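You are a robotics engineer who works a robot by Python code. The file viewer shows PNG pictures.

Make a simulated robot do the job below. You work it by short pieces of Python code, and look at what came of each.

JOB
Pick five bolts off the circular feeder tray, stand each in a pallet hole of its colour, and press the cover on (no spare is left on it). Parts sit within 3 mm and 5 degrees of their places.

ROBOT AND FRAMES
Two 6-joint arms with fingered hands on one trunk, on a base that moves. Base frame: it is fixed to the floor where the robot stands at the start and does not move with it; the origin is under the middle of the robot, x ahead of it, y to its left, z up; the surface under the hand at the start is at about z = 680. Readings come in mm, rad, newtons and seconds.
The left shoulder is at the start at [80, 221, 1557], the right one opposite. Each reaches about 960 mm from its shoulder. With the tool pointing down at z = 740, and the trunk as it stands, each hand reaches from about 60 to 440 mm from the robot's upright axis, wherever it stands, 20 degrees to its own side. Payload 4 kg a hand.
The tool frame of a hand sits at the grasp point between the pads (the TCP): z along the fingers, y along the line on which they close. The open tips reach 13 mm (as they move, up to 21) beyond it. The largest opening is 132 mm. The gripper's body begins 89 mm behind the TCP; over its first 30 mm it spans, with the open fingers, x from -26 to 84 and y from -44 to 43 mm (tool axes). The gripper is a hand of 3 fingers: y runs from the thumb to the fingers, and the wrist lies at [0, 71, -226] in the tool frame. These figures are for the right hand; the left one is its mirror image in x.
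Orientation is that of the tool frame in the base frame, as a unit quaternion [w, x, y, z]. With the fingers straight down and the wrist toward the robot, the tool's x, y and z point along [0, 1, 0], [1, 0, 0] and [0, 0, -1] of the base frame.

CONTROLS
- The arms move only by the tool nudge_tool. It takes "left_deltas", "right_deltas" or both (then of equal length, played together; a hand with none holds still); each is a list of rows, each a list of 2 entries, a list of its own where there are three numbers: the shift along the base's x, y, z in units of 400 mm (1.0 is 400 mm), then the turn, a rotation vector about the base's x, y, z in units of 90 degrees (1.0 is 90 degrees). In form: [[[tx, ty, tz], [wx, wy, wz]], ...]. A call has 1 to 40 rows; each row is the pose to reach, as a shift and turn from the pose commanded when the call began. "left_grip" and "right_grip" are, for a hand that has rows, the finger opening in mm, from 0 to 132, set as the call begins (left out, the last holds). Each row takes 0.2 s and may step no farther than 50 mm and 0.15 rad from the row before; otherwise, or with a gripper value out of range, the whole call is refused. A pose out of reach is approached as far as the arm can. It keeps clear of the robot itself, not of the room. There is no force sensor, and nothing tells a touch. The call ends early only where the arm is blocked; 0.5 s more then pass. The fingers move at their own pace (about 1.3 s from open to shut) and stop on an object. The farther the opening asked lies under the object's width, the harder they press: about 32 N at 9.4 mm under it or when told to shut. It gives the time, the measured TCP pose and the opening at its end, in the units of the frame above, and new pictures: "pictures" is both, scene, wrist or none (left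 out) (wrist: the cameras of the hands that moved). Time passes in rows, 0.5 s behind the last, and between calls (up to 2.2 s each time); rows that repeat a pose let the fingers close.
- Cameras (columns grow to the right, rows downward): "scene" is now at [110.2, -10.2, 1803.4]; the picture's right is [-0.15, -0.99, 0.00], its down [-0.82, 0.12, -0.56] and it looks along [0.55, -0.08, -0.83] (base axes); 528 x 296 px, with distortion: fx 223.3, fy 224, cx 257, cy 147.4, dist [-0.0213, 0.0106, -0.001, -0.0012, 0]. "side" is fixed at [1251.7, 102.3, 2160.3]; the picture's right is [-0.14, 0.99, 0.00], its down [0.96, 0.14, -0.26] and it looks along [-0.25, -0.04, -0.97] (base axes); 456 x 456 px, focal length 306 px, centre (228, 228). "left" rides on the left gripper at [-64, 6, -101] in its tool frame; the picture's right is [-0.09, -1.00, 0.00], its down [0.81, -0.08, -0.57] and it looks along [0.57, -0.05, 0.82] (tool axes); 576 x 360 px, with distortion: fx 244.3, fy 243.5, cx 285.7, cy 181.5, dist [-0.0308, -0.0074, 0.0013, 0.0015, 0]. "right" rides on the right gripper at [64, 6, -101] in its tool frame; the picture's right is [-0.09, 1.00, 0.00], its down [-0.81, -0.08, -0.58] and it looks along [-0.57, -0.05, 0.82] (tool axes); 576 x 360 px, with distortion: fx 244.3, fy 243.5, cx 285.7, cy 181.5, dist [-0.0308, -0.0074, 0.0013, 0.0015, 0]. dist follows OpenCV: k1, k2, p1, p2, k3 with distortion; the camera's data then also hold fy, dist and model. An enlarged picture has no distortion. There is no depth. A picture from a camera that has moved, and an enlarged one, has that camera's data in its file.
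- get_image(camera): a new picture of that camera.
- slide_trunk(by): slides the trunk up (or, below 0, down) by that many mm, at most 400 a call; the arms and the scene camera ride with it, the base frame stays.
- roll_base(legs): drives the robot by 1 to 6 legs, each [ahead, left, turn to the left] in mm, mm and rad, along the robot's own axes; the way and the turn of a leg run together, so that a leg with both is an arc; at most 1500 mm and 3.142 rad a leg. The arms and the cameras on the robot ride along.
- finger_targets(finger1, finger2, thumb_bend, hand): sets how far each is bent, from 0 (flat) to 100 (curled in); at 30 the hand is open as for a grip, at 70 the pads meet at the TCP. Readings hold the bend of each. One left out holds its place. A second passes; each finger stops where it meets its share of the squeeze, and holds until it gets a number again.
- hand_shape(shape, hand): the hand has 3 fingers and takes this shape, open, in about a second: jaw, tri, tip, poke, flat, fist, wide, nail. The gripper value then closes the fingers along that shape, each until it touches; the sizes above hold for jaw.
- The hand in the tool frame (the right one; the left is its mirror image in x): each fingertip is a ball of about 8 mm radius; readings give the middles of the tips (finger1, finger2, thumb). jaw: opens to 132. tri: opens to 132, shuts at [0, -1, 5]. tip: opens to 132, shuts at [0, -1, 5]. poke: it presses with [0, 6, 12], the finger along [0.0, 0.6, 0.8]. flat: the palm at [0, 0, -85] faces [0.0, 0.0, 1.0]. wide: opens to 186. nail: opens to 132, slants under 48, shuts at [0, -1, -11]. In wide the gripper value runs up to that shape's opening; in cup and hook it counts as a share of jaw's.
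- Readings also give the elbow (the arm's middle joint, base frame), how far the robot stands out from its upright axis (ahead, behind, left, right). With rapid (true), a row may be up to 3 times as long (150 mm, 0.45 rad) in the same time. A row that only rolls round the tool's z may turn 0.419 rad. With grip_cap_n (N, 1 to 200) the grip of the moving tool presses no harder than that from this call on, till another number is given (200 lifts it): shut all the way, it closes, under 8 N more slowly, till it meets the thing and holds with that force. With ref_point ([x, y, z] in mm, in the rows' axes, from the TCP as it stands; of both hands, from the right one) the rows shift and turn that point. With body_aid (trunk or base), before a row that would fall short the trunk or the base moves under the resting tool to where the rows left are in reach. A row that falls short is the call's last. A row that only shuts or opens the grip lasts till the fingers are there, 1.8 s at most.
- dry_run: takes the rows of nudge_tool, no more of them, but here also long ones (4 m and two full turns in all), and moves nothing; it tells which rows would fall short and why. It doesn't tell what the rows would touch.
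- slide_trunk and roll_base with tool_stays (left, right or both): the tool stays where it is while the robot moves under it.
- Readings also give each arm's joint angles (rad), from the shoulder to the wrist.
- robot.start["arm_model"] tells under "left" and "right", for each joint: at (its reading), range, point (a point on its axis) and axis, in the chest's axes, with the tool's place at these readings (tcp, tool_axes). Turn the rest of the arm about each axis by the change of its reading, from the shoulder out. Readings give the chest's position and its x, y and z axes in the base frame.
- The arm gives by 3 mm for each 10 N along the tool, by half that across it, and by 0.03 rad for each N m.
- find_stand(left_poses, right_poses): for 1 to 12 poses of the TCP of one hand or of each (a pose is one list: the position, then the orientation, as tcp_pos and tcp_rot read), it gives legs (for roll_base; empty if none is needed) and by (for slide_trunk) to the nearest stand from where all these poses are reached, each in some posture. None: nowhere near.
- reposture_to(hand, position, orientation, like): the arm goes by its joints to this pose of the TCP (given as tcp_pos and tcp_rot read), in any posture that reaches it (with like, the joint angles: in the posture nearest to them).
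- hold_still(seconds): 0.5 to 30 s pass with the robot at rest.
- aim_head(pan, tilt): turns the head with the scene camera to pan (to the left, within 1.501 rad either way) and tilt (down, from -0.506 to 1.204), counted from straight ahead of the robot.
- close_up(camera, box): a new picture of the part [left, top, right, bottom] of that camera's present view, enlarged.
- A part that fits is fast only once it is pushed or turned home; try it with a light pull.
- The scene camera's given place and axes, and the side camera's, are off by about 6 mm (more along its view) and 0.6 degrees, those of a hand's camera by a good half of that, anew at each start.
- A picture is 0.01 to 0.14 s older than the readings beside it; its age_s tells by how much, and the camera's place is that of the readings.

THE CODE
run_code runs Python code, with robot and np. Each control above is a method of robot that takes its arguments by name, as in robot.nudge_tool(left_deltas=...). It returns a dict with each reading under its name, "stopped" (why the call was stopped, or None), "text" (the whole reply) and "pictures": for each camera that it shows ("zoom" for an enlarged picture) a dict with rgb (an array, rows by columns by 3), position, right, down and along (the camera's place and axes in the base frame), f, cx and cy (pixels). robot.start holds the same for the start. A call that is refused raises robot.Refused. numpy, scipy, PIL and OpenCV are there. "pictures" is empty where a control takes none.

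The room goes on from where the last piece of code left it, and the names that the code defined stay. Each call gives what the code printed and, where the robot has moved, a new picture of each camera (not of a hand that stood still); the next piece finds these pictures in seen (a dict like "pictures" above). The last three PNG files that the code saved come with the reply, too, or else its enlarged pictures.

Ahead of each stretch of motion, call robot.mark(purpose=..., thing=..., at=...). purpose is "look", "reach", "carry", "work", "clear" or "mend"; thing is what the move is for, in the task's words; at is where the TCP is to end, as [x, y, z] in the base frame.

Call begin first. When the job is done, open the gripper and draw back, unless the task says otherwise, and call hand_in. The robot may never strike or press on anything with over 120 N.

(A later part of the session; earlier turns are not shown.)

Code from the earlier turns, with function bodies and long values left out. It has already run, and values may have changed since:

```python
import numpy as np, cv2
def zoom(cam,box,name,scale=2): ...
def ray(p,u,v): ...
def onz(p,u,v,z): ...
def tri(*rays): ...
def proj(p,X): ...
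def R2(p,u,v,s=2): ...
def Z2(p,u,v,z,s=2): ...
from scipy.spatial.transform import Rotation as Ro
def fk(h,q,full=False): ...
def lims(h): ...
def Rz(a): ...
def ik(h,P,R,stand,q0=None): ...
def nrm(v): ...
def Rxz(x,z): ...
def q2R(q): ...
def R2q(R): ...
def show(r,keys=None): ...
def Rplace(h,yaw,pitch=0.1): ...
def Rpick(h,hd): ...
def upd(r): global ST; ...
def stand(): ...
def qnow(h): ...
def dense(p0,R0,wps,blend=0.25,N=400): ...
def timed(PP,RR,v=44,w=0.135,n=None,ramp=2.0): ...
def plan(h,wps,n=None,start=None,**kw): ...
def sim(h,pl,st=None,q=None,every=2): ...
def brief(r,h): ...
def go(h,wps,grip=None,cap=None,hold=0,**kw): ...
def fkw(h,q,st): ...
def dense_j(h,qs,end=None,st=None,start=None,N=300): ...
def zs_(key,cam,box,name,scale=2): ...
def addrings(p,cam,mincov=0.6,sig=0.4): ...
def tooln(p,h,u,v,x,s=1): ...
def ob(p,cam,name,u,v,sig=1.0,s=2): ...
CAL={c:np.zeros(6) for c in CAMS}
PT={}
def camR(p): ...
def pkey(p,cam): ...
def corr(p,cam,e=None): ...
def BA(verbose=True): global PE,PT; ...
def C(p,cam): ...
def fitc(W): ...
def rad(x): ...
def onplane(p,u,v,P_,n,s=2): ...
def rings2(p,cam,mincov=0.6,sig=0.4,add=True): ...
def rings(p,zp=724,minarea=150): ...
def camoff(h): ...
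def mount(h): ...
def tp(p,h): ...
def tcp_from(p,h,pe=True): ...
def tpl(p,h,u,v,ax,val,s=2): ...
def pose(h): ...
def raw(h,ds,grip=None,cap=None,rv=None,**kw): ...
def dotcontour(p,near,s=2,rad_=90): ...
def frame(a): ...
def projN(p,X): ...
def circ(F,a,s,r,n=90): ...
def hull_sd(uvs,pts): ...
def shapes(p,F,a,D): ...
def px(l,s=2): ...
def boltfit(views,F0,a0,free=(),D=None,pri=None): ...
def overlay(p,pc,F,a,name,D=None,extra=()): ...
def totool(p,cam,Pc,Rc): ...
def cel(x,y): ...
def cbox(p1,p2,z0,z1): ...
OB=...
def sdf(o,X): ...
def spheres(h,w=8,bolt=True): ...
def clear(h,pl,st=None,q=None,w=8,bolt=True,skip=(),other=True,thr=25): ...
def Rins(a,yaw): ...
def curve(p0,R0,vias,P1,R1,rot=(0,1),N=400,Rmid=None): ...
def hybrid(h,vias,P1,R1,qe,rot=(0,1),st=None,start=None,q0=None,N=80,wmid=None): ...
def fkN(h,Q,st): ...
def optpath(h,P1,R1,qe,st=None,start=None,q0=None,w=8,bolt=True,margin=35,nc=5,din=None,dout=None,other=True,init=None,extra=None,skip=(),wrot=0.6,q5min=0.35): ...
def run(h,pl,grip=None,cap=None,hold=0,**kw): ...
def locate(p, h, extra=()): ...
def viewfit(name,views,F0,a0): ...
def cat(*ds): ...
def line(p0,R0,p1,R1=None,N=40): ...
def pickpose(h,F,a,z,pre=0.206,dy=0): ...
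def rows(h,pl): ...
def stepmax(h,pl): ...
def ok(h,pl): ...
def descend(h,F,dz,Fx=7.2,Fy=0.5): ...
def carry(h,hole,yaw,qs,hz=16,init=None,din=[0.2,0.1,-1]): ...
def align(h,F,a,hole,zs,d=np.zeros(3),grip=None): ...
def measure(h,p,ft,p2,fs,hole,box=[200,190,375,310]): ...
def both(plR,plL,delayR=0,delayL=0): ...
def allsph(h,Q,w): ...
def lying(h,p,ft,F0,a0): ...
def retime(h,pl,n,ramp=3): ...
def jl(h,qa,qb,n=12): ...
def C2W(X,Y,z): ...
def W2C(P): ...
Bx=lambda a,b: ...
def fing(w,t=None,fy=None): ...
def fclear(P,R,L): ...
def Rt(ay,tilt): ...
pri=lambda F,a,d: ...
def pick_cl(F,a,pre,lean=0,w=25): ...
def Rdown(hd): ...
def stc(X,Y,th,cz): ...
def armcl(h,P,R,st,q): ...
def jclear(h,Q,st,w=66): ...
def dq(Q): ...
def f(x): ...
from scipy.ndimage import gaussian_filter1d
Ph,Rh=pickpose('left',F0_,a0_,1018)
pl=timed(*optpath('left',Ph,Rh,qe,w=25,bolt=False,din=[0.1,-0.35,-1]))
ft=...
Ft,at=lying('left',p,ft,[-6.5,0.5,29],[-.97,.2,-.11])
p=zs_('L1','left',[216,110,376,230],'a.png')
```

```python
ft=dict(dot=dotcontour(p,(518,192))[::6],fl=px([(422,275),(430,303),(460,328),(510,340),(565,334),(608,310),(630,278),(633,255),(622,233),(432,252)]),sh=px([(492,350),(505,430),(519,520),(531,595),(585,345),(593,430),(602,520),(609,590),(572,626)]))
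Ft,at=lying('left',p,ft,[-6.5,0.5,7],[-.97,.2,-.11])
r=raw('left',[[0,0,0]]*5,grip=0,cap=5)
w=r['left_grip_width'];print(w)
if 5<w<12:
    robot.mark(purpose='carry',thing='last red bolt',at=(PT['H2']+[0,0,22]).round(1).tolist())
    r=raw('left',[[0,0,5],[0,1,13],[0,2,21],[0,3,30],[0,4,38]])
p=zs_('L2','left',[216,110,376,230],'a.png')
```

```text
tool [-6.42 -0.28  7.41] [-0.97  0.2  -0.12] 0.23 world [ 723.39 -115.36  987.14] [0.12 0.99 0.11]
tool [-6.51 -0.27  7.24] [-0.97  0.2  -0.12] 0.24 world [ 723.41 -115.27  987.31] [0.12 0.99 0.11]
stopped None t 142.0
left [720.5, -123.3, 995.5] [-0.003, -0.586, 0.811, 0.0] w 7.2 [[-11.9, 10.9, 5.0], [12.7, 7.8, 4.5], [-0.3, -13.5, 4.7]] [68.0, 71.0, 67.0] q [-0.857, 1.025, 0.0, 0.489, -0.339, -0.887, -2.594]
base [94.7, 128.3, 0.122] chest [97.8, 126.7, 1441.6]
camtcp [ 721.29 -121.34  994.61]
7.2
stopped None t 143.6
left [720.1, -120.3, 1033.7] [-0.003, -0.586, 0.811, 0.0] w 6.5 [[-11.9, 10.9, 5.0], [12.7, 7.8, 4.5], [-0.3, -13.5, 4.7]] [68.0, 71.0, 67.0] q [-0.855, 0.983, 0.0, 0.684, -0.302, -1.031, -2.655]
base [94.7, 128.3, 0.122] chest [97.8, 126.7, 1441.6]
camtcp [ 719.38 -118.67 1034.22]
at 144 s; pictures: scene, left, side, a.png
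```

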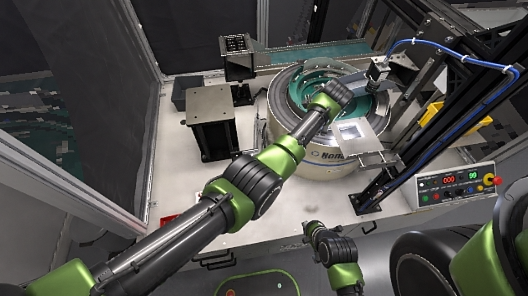

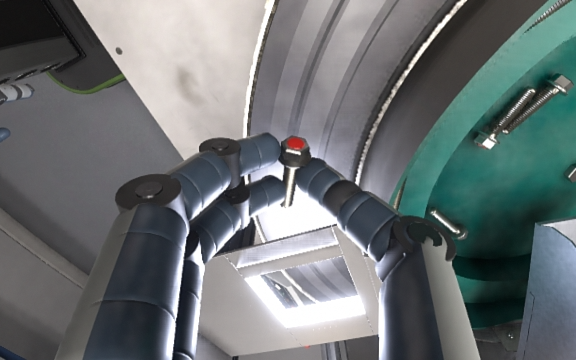

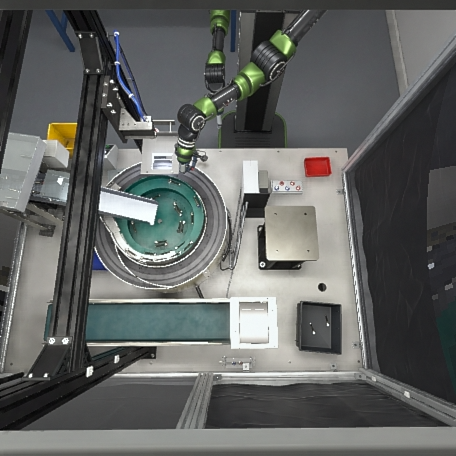

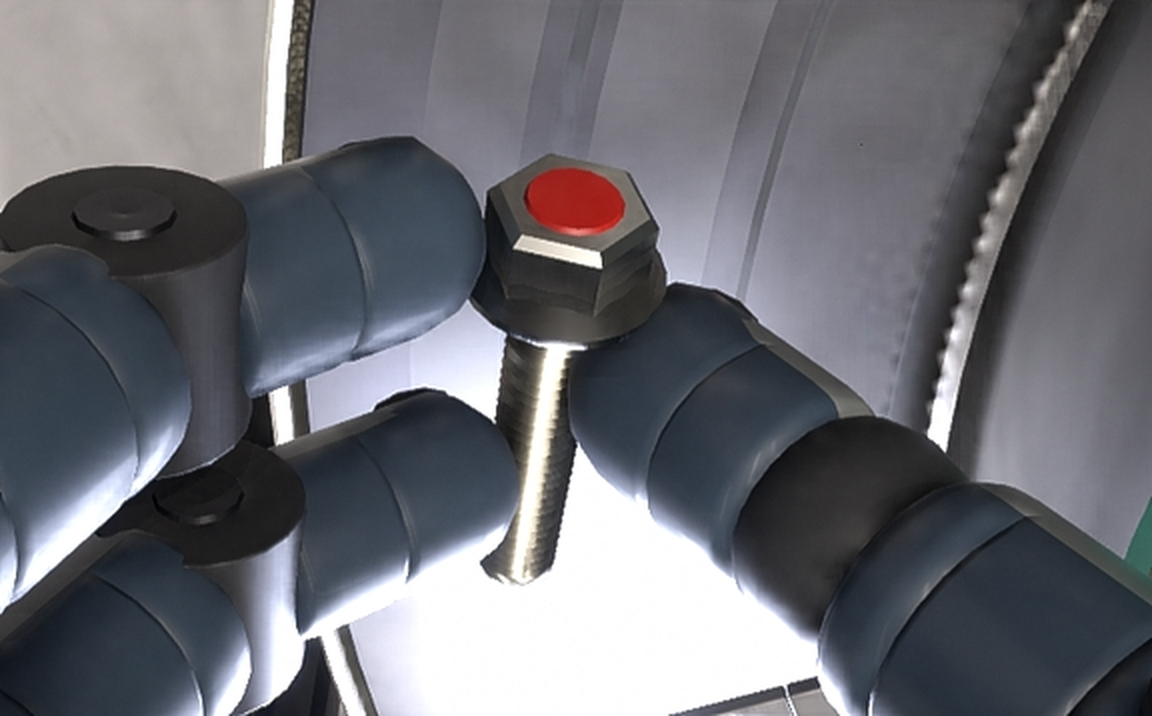

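```python
ft=dict(dot=dotcontour(p,(575,201))[::6],fl=px([(470,295),(482,316),(510,336),(550,346),(590,348),(630,334),(657,310),(667,285),(661,255)]),sh=px([(504,345),(499,385),(496,415),(481,565),(574,455),(565,505),(553,565),(516,587)]))
Fb,ab,D,e=boltfit([(tp(p,'left'),ft)],np.array([-6.5,-3,7.]),nrm([-.97,-.05,-.2]));print(Fb,ab,e)
for yaw in(0.0,0.12,0.25):
    Ri=Rins(ab,yaw);Pp=PT['H2']+[0,0,-11]-Ri@(Fb-40*ab);q,e,_=ik('left',Pp,Ri,stand(),[-0.21,-0.08,0.83,2.41,-0.78,-1.12]);print(yaw,Pp,q,e)
    clear('left',(np.array([Pp]),Ro.from_matrix([Ri])),q=q,w=25,bolt=False)
```

```text
[-5.68 -3.12  9.14] [-0.97 -0.01 -0.23] 0.25212919304654474
0.0 [589.65 299.25 739.72] [-0.07 -0.06  0.82  2.1  -0.91 -0.76] 2.9298952401539797e-13
rows 1 ikerr 0.0 maxdq 0 qend [-0.07 -0.06  0.82  2.1  -0.91 -0.76]
{'pallet': (3.2, 0, 5), 'h3': (12.5, 0, 5), 'h4': (3.1, 0, 6), 'h1': (19.2, 0, 10)}
0.12 [589.36 298.   739.72] [-0.2  -0.08  0.84  2.37 -0.77 -0.9 ] 2.999144329740289e-13
rows 1 ikerr 0.0 maxdq 0 qend [-0.2  -0.08  0.84  2.37 -0.77 -0.9 ]
{'pallet': (3.2, 0, 5), 'h3': (15.5, 0, 5), 'h4': (8.7, 0, 6), 'h1': (16.9, 0, 10)}
0.25 [589.21 296.62 739.72] [-0.35 -0.08  0.84  2.76 -0.67 -1.14] 1.30257579729665e-13
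rows 1 ikerr 0.0 maxdq 0 qend [-0.35 -0.08  0.84  2.76 -0.67 -1.14]
{'pallet': (3.2, 0, 5), 'h3': (18.1, 0, 0), 'h4': (14.6, 0, 6), 'h1': (14.5, 0, 10)}
at 144 s; pictures: none, as the robot has not moved
```

```python
pl,Ppre=carry('left','H2',0.16,[-0.24,-0.1,0.9,2.45,-0.75,-0.95],hz=16,din=[0.15,0.15,-1])
print(Rins(ab,0.16)); print(ok('left',pl))
```

```text
[589.29 297.58 766.72] [-0.24 -0.17  1.04  2.39 -0.64 -0.85] 3.5454681966171007e-13 [-0.25 -0.08  0.83  2.49 -0.74 -0.98] 2.868223980145581e-13
[[ 719. -115. 1034.]
 [ 713.  -92. 1034.]
 [ 704.  -65. 1031.]
 [ 696.  -36. 1027.]
 [ 686.   -6. 1022.]
 [ 676.   26. 1016.]
 [ 664.   57. 1009.]
 [ 652.   87. 1002.]
 [ 639.  116.  994.]
 [ 627.  143.  984.]
 [ 615.  168.  971.]
 [ 604.  191.  954.]
 [ 594.  213.  934.]
 [ 587.  233.  910.]
 [ 583.  251.  883.]
 [ 582.  268.  852.]
 [ 584.  283.  818.]
 [ 587.  294.  784.]
 [ 589.  298.  767.]]
rows 37 ikerr 0.0 maxdq [0.05 0.05 0.06 0.09 0.07 0.06] qend [-0.24 -0.17  1.04  2.39 -0.64 -0.85]
{'white': (33.5, 20, 13), 'grey': (33.9, 27, 11), 'pallet': (15.3, 36, 23), 'feeder': (33.8, 5, 10), 'bowl': (33.2, 0, 11), 'frame': (11.4, 0, 23), 'h3': (24.5, 36, 5), 'h4': (23.6, 36, 6), 'cable': (38.6, 36, 13), 'gconn': (44.6, 36, 13), 'h1': (27.4, 36, 23), 'bar': (29.5, 0, 23), 'fs1': (42.2, 0, 23)}
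rows 1 ikerr 0.0 maxdq 0 qend [-0.25 -0.08  0.84  2.49 -0.74 -0.97]
{'pallet': (2.2, 0, 5), 'h3': (15.8, 0, 0), 'h4': (10.5, 0, 6), 'h1': (16.0, 0, 10)}
[[-0.23 -0.16  0.96]
 [-0.05  0.99  0.15]
 [-0.97 -0.01 -0.23]]
every row is in reach
True
at 144 s; pictures: scene, side
```

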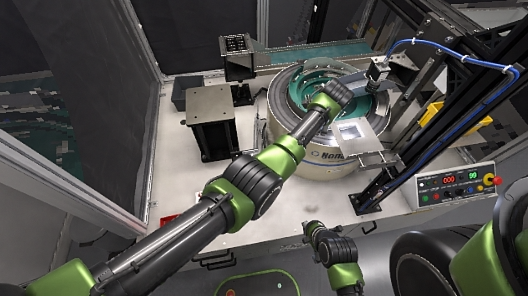

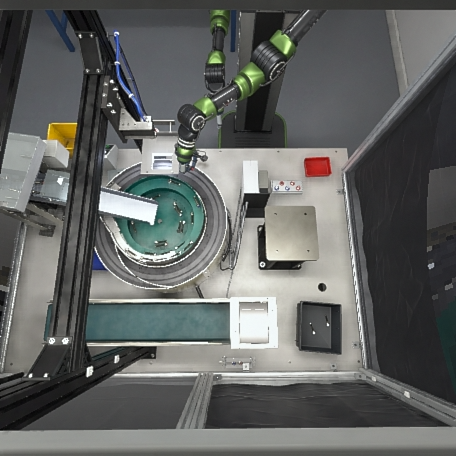

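```python
r=run('left',pl)
p=zs_('L3','left',[216,125,356,275],'a.png');p2=zs_('L4','side',[262,162,298,198],'b.png')
```

```text
stopped None t 151.9
left [589.3, 295.9, 766.2] [0.618, -0.064, 0.783, 0.046] w 7.8 [[-11.8, 11.9, 5.0], [12.3, 6.3, 3.4], [0.4, -13.6, 3.0]] [68.0, 71.0, 67.0] q [-0.243, -0.169, 0.0, 1.051, 2.382, -0.642, -0.843]
base [94.7, 128.3, 0.122] chest [96.7, 128.7, 1442.0]
camtcp [589.08 296.53 767.13] target [589.29 297.58 766.72]
at 152 s; pictures: scene, left, side, a.png, b.png
```

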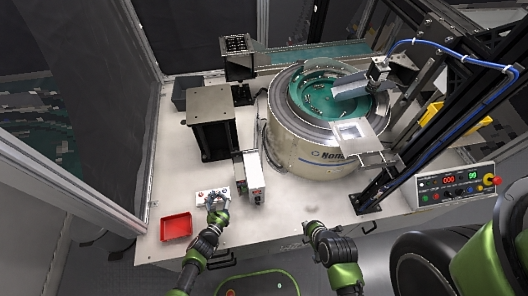

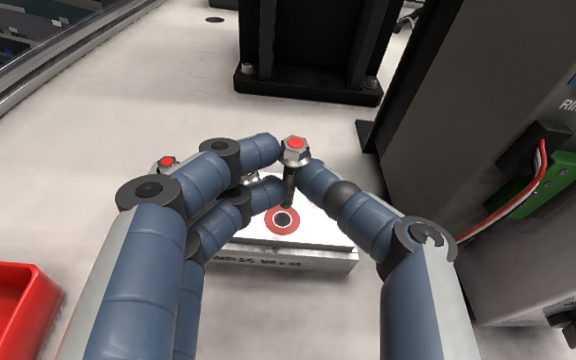

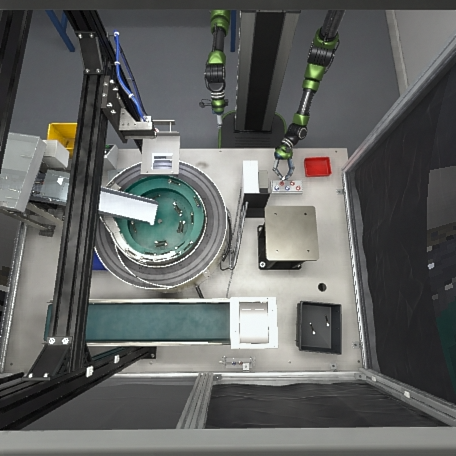

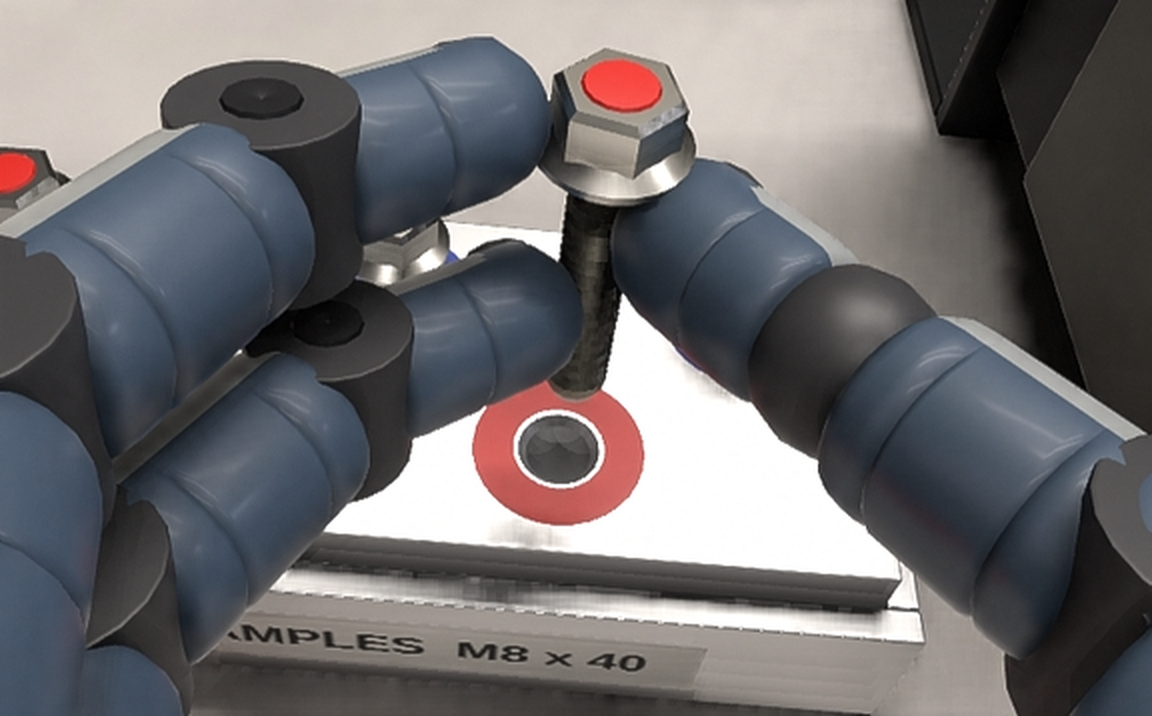

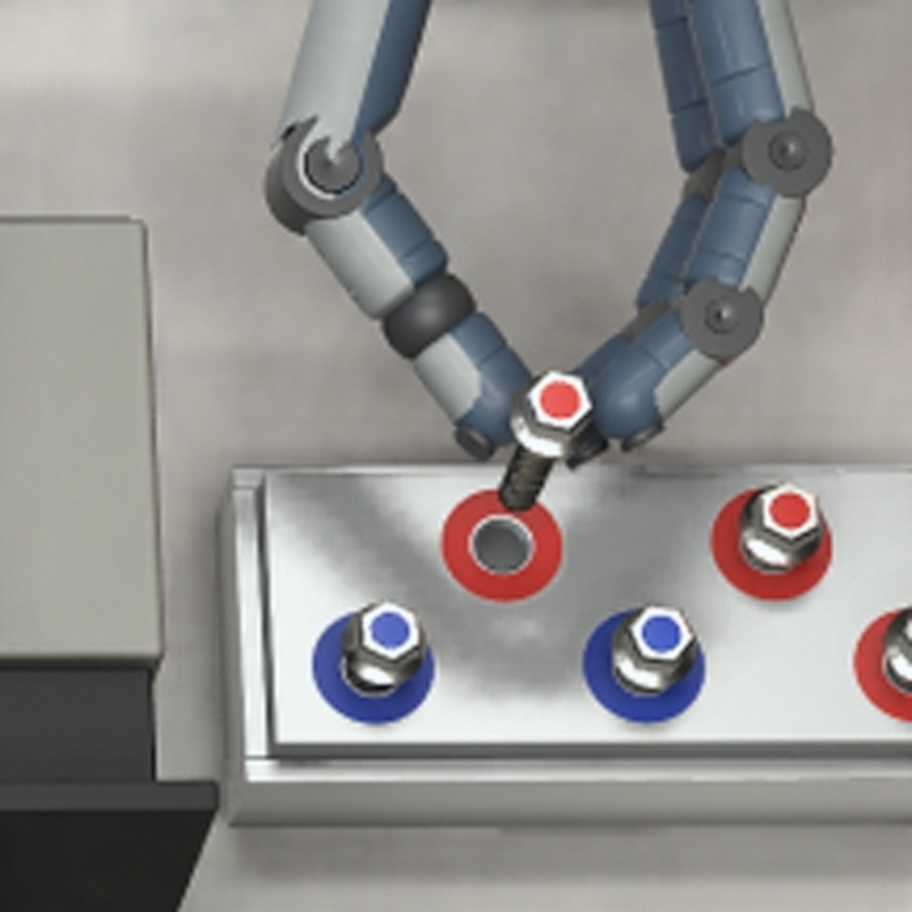

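```python
ft=dict(dot=dotcontour(p,(621,85))[::6],fl=px([(538,162),(548,181),(575,198),(612,206),(650,203),(678,187),(694,163),(696,145),(690,126)]),sh=px([(566,205),(562,235),(559,258),(550,382),(620,300),(613,340),(604,380),(577,401)]))
fs=dict(dot=dotcontour(p2,(560,400))[::6],fl=px([(511,420),(520,442),(550,457),(577,448),(590,425)]),sh=px([(512,455),(500,488),(553,465),(539,498),(518,511)]))
F,a,d=measure('left',p,ft,p2,fs,'H2',[231,160,341,255]);print(d)
```

```text
ring 2 [-0.71 -0.37] 11.81 0.86
ring 2 [-0.78 -0.45] 11.89 0.86
tip-hole [-0.54 -0.65 17.49] axis [  0.27   0.13 100.  ] tool [-6.52 -2.9   7.97] [-0.97 -0.01 -0.23] 0.32
tip-hole [-1.58 -0.68 18.49] axis [  0.15   0.12 100.  ] tool [-7.24 -2.78  6.69] [-0.97 -0.01 -0.23] 0.52
[-0.74 -0.41  0.01]
at 152 s; pictures: 521_zoom.png
```

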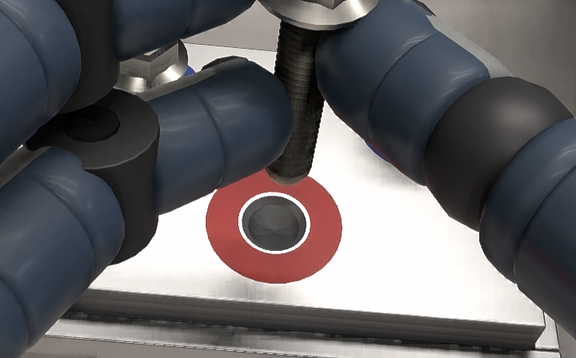

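```python
Fm=F+np.array([0.35,0,-0.35])
r=align('left',Fm,a,PT['H2'],[(12,.7),(6,1),(2.8,1)],d)
p=zs_('L5','left',[231,130,341,255],'a.png');p2=zs_('L6','side',[266,168,294,196],'b.png')
```

```text
stopped None t 153.2
left [590.0, 297.4, 748.8] [0.618, -0.064, 0.783, 0.046] w 5.8 [[-12.3, 10.9, 5.7], [12.3, 6.3, 3.4], [-0.1, -12.2, 4.2]] [68.0, 71.0, 67.0] q [-0.236, -0.122, 0.0, 0.935, 2.428, -0.696, -0.908]
base [94.7, 128.3, 0.122] chest [96.7, 128.7, 1442.0]
camtcp [590.44 297.53 750.79]
at 153 s; pictures: scene, left, side, a.png, b.png
```

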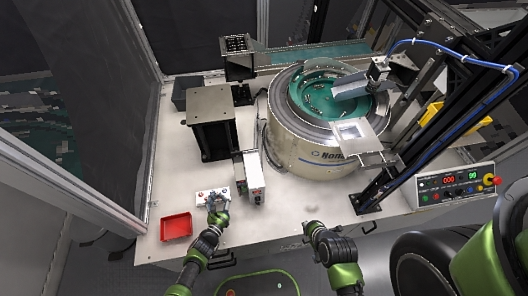

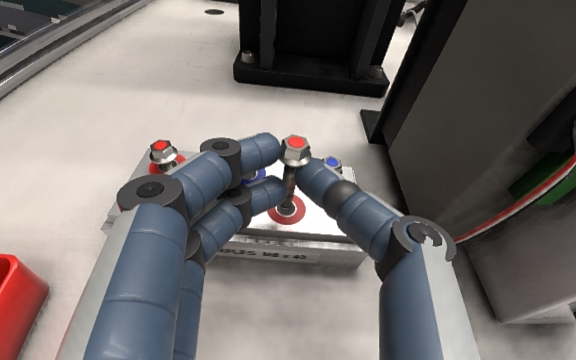

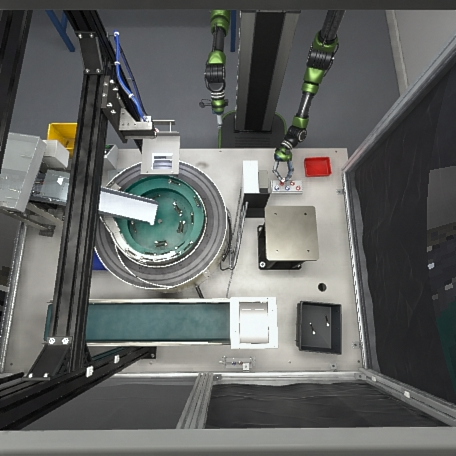

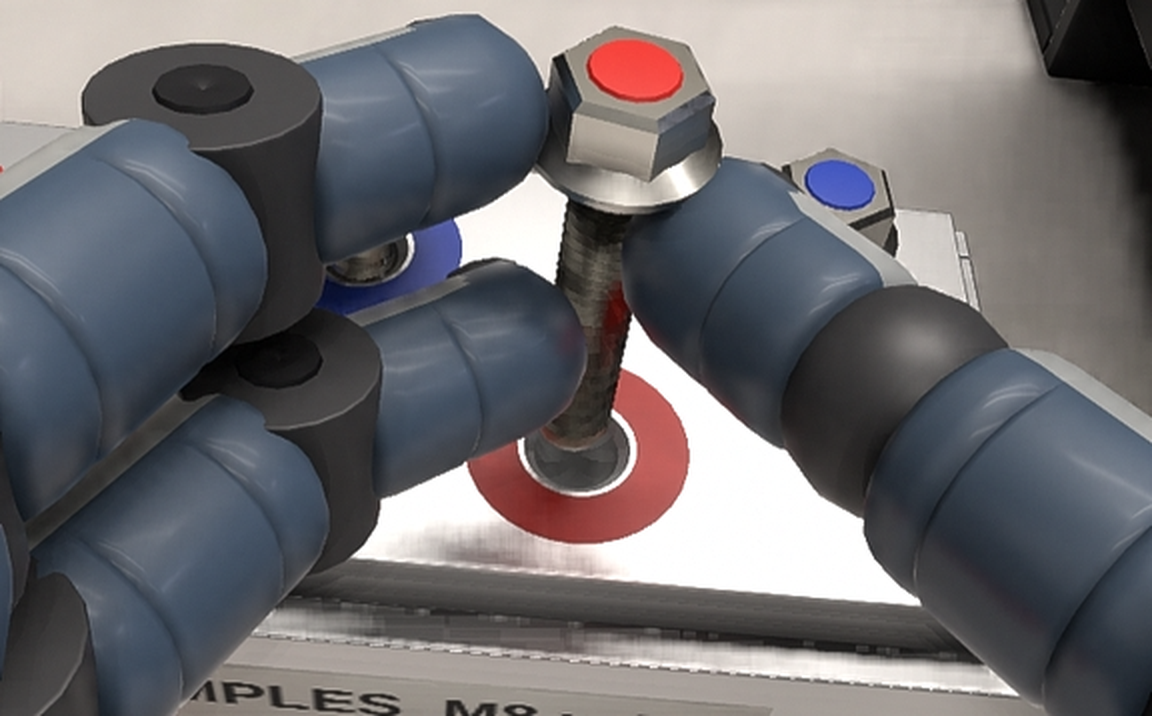

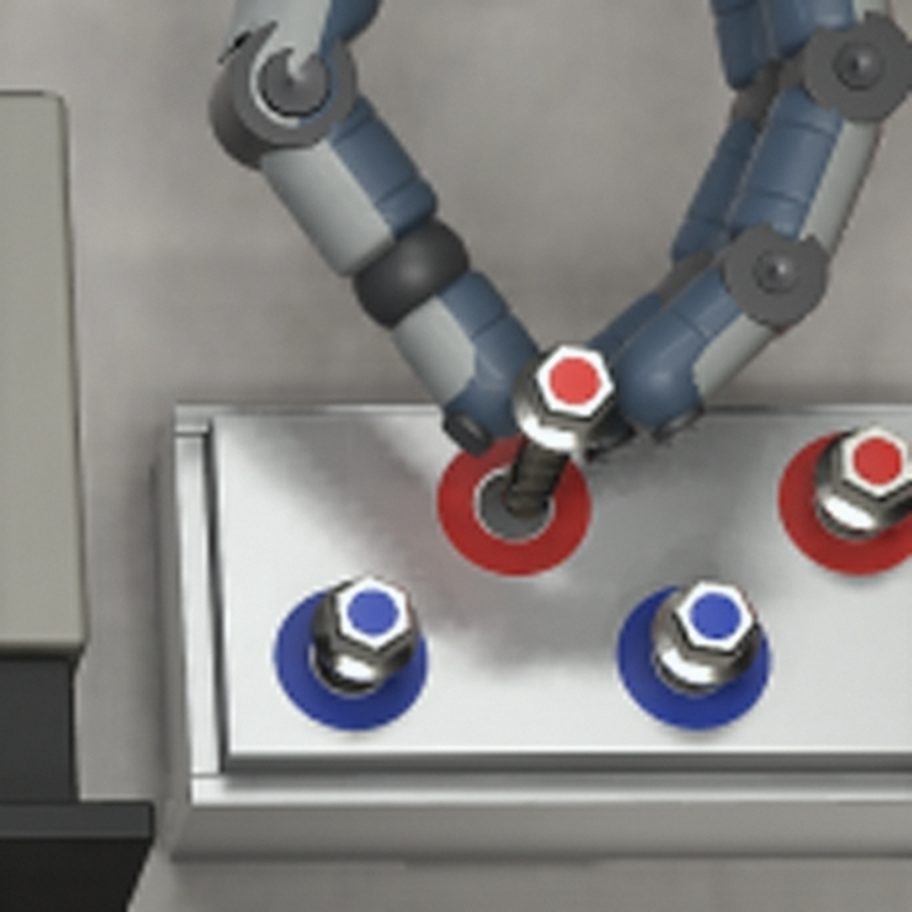

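```python
ft=dict(dot=dotcontour(p,(635,70))[::6],fl=px([(535,163),(547,186),(580,205),(625,214),(668,211),(702,191),(720,162),(722,143),(714,118)]),sh=px([(567,212),(561,250),(557,278),(544,425),(631,320),(622,370),(611,422),(576,451)]))
fs=dict(dot=dotcontour(p2,(574,380))[::6],fl=px([(513,405),(525,433),(560,451),(595,440),(610,412)]),sh=px([(517,455),(505,488),(566,465),(552,502),(527,516)]))
F,a,d=measure('left',p,ft,p2,fs,'H2',[231,160,341,255]);print(d)
```

```text
ring 2 [-1.54 -0.84] 11.79 0.67
ring 2 [-1.61 -0.85] 11.84 0.67
tip-hole [2.09 0.76 0.84] axis [ 1.21 -0.28 99.99] tool [-6.4  -3.22  8.8 ] [-0.97 -0.01 -0.22] 0.4
tip-hole [0.76 0.84 2.37] axis [  0.42  -0.62 100.  ] tool [-7.51 -3.03  6.85] [-0.97 -0.02 -0.23] 0.74
[-1.57 -0.85  0.01]
at 153 s; pictures: 528_zoom.png
```

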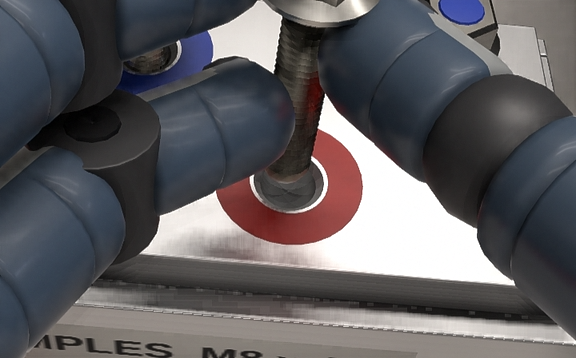

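```python
pc=corr(p,'left',CAL['left']);sc=corr(p2,'side',CAL['side'])
H,eh=tri(R2(pc,577.5,452),R2(sc,514,505));T,et=tri(R2(pc,578,429),R2(sc,530,494));D_,ed=tri(R2(pc,635.5,70),R2(sc,574,380));print(H,eh,PT['H2'],T-H,et,D_-H,ed)
```

```text
[599.1  295.89 712.06] [0.69, 0.69] [599.87 296.18 714.14] [-0.2   1.04  4.51] [1.38, 1.38] [ 1.35  0.53 51.33] [0.55, 0.55]
at 153 s; pictures: none, as the robot has not moved
```

```python
c=np.array([-0.6,-0.9,0])
r=raw('left',[c+[0,0,-1],c+[0,0,-4],c+[0,0,-8],c+[0,0,-11.5],c+[0,0,-13]])
p=zs_('L7','left',[231,130,341,255],'a.png');p2=zs_('L8','side',[266,168,294,196],'b.png')
```

```text
stopped None t 154.6
left [590.6, 297.5, 737.6] [0.618, -0.064, 0.783, 0.046] w 5.8 [[-12.3, 10.9, 5.7], [12.3, 6.3, 3.4], [-0.1, -12.2, 4.2]] [68.0, 71.0, 67.0] q [-0.236, -0.079, 0.0, 0.834, 2.473, -0.74, -0.965]
base [94.7, 128.3, 0.122] chest [96.9, 128.7, 1442.0]
camtcp [591.12 298.56 737.09]
at 155 s; pictures: scene, left, side, a.png, b.png
```

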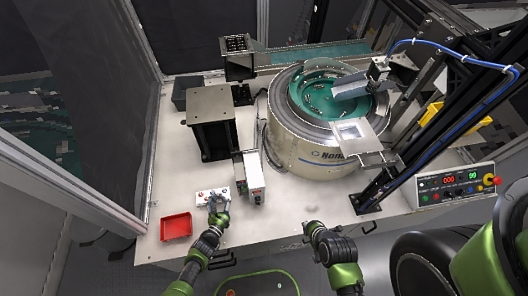

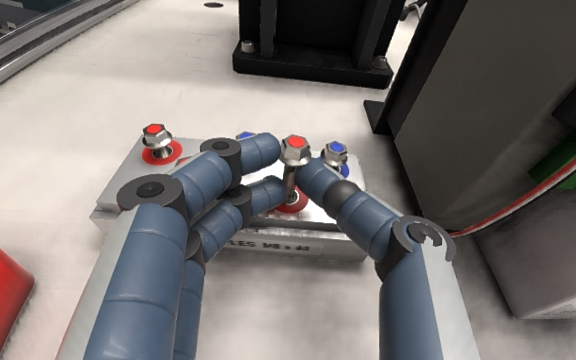

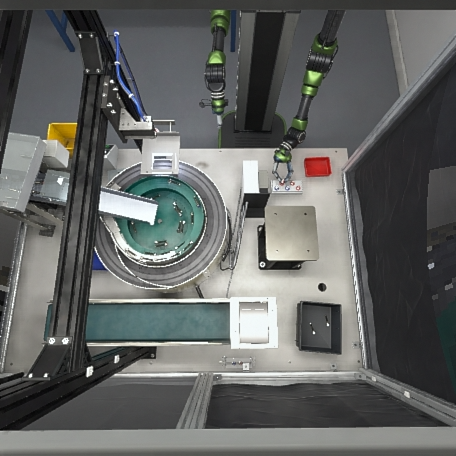

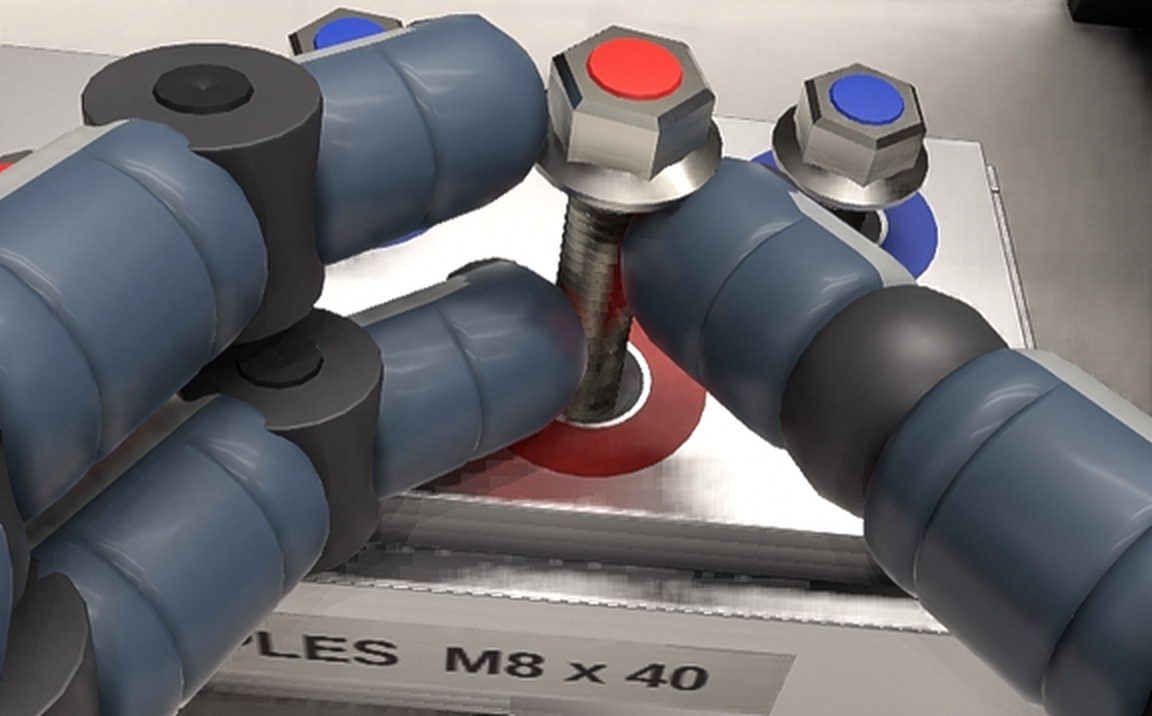

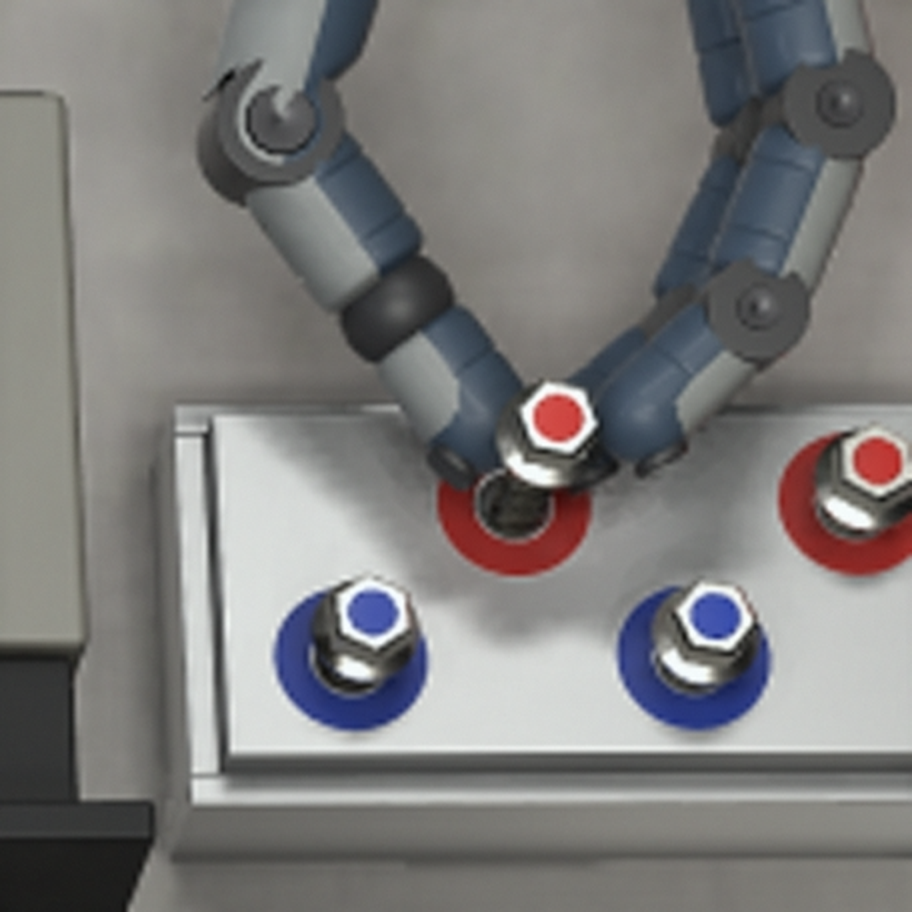

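```python
robot.mark(purpose='clear',thing='last red bolt in its hole',at=pose('left')[0].round(1).tolist())
r=raw('left',[[0,0,0]]*3,grip=24)
p=zs_('L9','left',[231,130,341,255],'a.png');p2=zs_('L10','side',[268,166,306,204],'b.png')
```

```text
stopped None t 156.1
left [590.7, 297.4, 737.7] [0.618, -0.064, 0.783, 0.046] w 24.5 [[-12.0, 20.2, 4.9], [11.4, 19.9, 4.9], [-0.4, -21.7, 3.8]] [63.0, 63.0, 63.0] q [-0.237, -0.079, 0.0, 0.834, 2.473, -0.74, -0.965]
base [94.7, 128.3, 0.122] chest [96.8, 128.7, 1442.0]
camtcp [591.14 298.43 737.21]
at 156 s; pictures: scene, left, side, a.png, b.png
```

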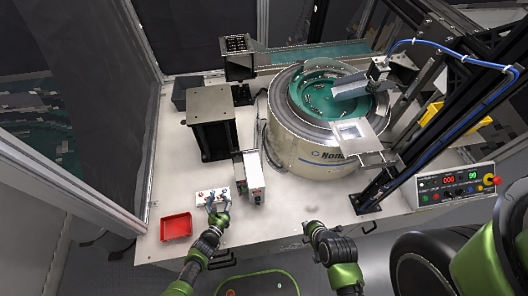

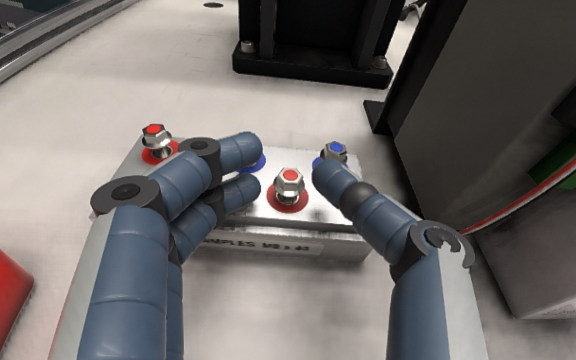

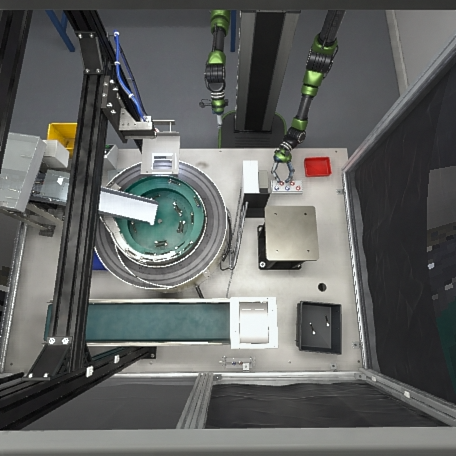

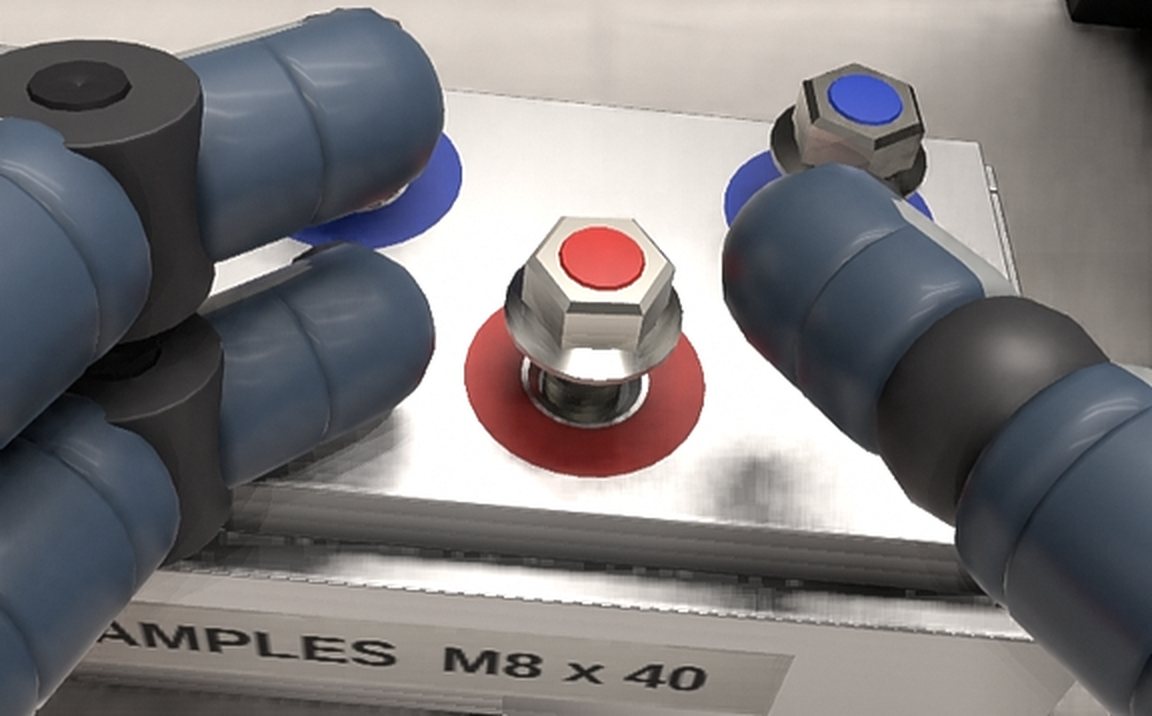

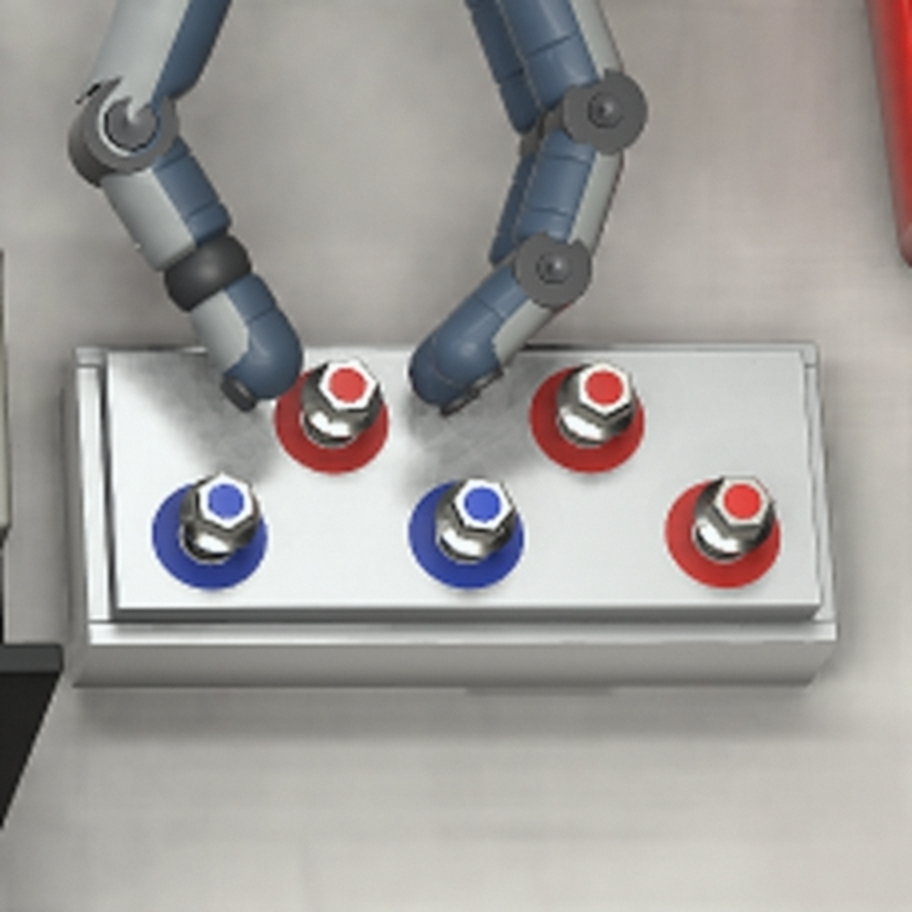

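```python
pc=corr(p,'left',CAL['left']);sc=corr(p2,'side',CAL['side'])
print('H2 dot',tri(R2(pc,602,258),R2(sc,347,386)),'H1 dot',tri(R2(pc,866,99),R2(sc,224,500)))
st=stand()
for qp in([-0.1,-0.75,1.55,2.0,-0.6,-0.55],[-0.1,-0.85,1.75,1.7,-0.6,-0.3],[-0.1,-0.85,1.7,1.4,-0.6,-0.3],[-0.1,-0.9,1.8,2.0,-0.6,-0.55]):
    P,R,pts=fkN('left',np.array([qp]),st);print(qp,W2C(P[0]),R[0][:,2],W2C(pts[2][0]),W2C(pts[4][0]))
pA=zs_('P0','left',[70,95,390,295],'a.png');pB=zs_('P1','scene',[185,178,245,214],'c.png')
```

```text
H2 dot (array([598.88, 296.78, 729.79]), [0.1, 0.1]) H1 dot (array([628.02, 273.91, 729.99]), [0.33, 0.33])
[-0.1, -0.75, 1.55, 2.0, -0.6, -0.55] [392.23 275.75 770.13] [ 0.88  0.18 -0.44] [ -28.72  361.16 1141.46] [189.54 334.78 876.71]
[-0.1, -0.85, 1.75, 1.7, -0.6, -0.3] [379.4  263.62 808.41] [ 0.88  0.12 -0.47] [ -57.43  364.63 1165.61] [185.97 335.18 924.13]
[-0.1, -0.85, 1.7, 1.4, -0.6, -0.3] [350.03 259.45 774.82] [ 0.87  0.06 -0.49] [ -57.43  364.63 1165.61] [173.69 336.68 912.18]
[-0.1, -0.9, 1.8, 2.0, -0.6, -0.55] [384.76 276.59 852.  ] [ 0.92  0.18 -0.35] [ -70.85  366.25 1178.73] [172.55 336.8  937.25]
at 156 s; pictures: a.png, c.png
```

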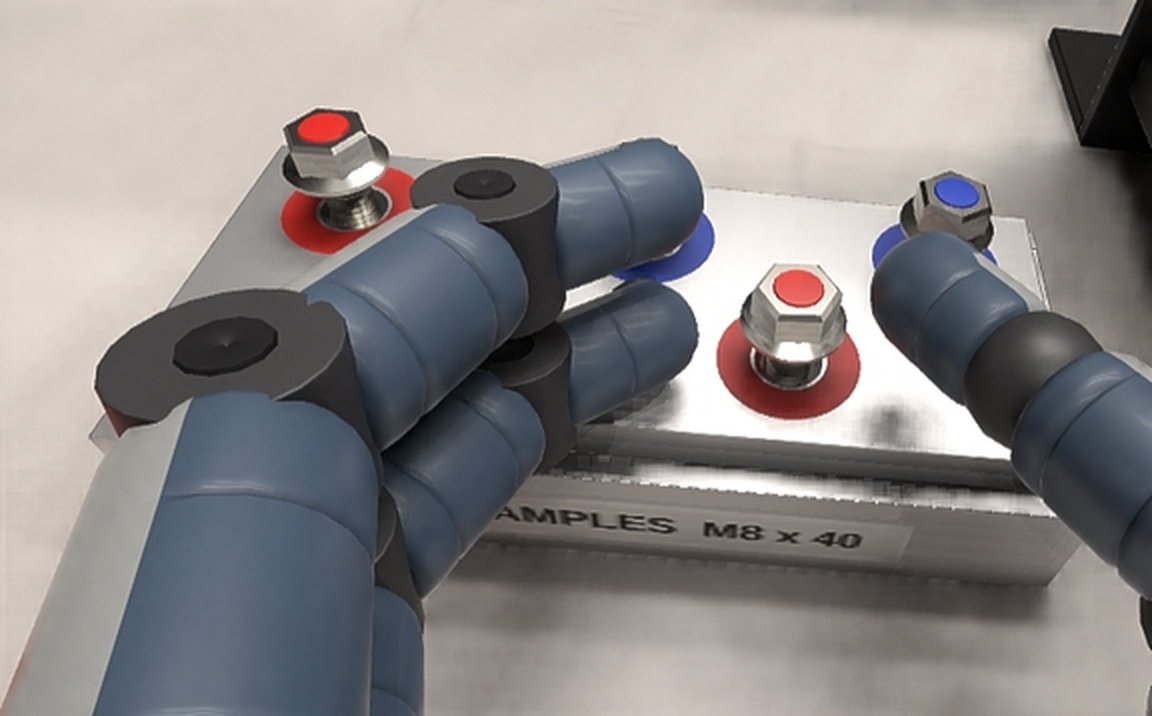

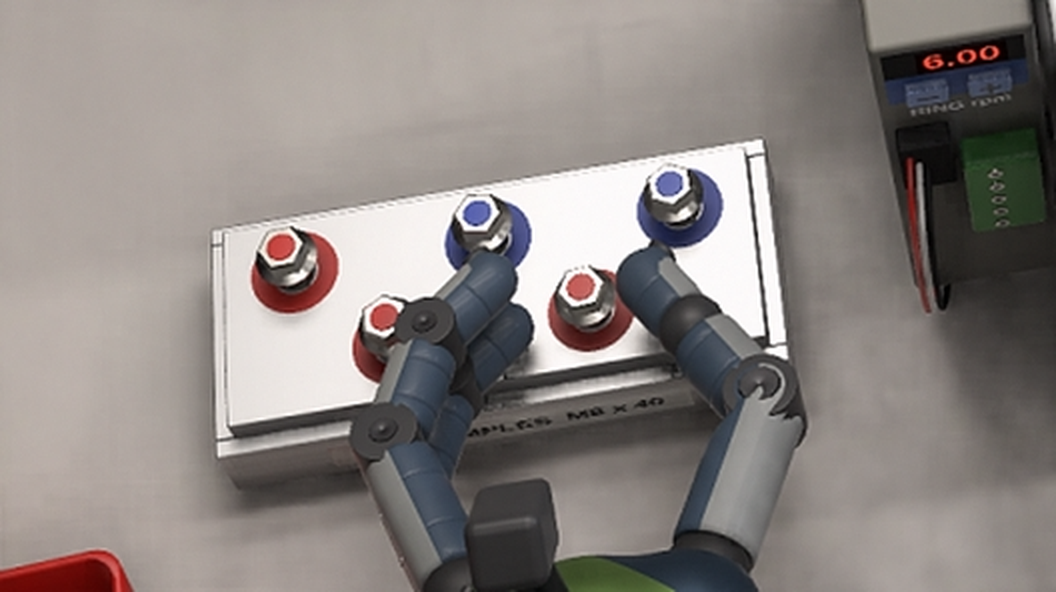

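```python
OB['h2']=('c',PT['H2'][:2].copy(),9,733.5)
def smoothq(h,wq,p0,R0,st,sig=10,N=300):
    d=np.r_[0,np.cumsum([np.linalg.norm(b-a) for a,b in zip(wq[:-1],wq[1:])])];u=np.linspace(0,d[-1],N)
    Qw=np.array([np.interp(u,d,np.array(wq)[:,k]) for k in range(6)]).T
    pad=100;Qe=np.r_[2*Qw[0]-Qw[pad:0:-1],Qw,2*Qw[-1]-Qw[-2:-pad-2:-1]];Qs=gaussian_filter1d(Qe,sig,axis=0)[pad:-pad]
    P,R,_=fkN(h,Qs,st);u=np.linspace(0,1,len(P))[:,None];P=P+(p0-P[0])*(1-u)
    return P,Ro.from_rotvec((Ro.from_matrix(R0)*Ro.from_matrix(R[0]).inv()).as_rotvec()*(1-u))*Ro.from_matrix(R)
p0,R0=pose('left');q0=ik('left',p0,R0,st,qnow('left'))[0];q1=ik('left',p0+[-12,0,42],R0,st,q0)[0];qLp=np.array([-0.1,-0.86,1.77,1.95,-0.62,-0.52])
pl=timed(*smoothq('left',[q0,q1,qLp],p0,R0,st,sig=22),v=38,ramp=2.5);print([W2C(x).round(0) for x in pl[0]])
Q=clear('left',pl,w=24,bolt=False,thr=40)
if ok('left',pl):
    robot.mark(purpose='clear',thing='pallet with five bolts',at=pl[0][-1].round(1).tolist())
    r=run('left',pl)
    pB=zs_('P2','scene',[185,178,245,214],'c.png');pS=zs_('P3','side',[268,166,306,204],'b.png')
```

```text
[array([625., 211., 744.]), array([618., 212., 765.]), array([589., 222., 779.]), array([554., 233., 784.]), array([520., 243., 790.]), array([485., 251., 800.]), array([452., 259., 814.]), array([421., 264., 829.]), array([402., 267., 840.]), array([396., 268., 844.])]
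rows 10 ikerr 0.0 maxdq [0.02 0.11 0.17 0.08 0.07 0.09] qend [-0.1  -0.86  1.77  1.95 -0.62 -0.52]
{'pallet': (7.7, 0, 5), 'h3': (16.6, 0, 5), 'h4': (10.7, 0, 6), 'cable': (36.7, 0, 13), 'h1': (18.1, 0, 10), 'h2': (6.0, 0, 10)}
every row is in reach
stopped None t 159.6
left [354.9, 320.4, 841.7] [0.569, -0.018, 0.819, 0.077] w 24.6 [[-12.0, 20.2, 4.9], [11.4, 19.9, 4.9], [-0.4, -21.7, 3.8]] [63.0, 63.0, 63.0] q [-0.119, -0.853, 0.0, 1.759, 1.977, -0.609, -0.55]
base [94.7, 128.3, 0.122] chest [94.8, 128.7, 1442.2]
camtcp [355.33 321.41 843.38] target [353.57 321.56 844.18]
at 160 s; pictures: scene, left, side, c.png, b.png
```

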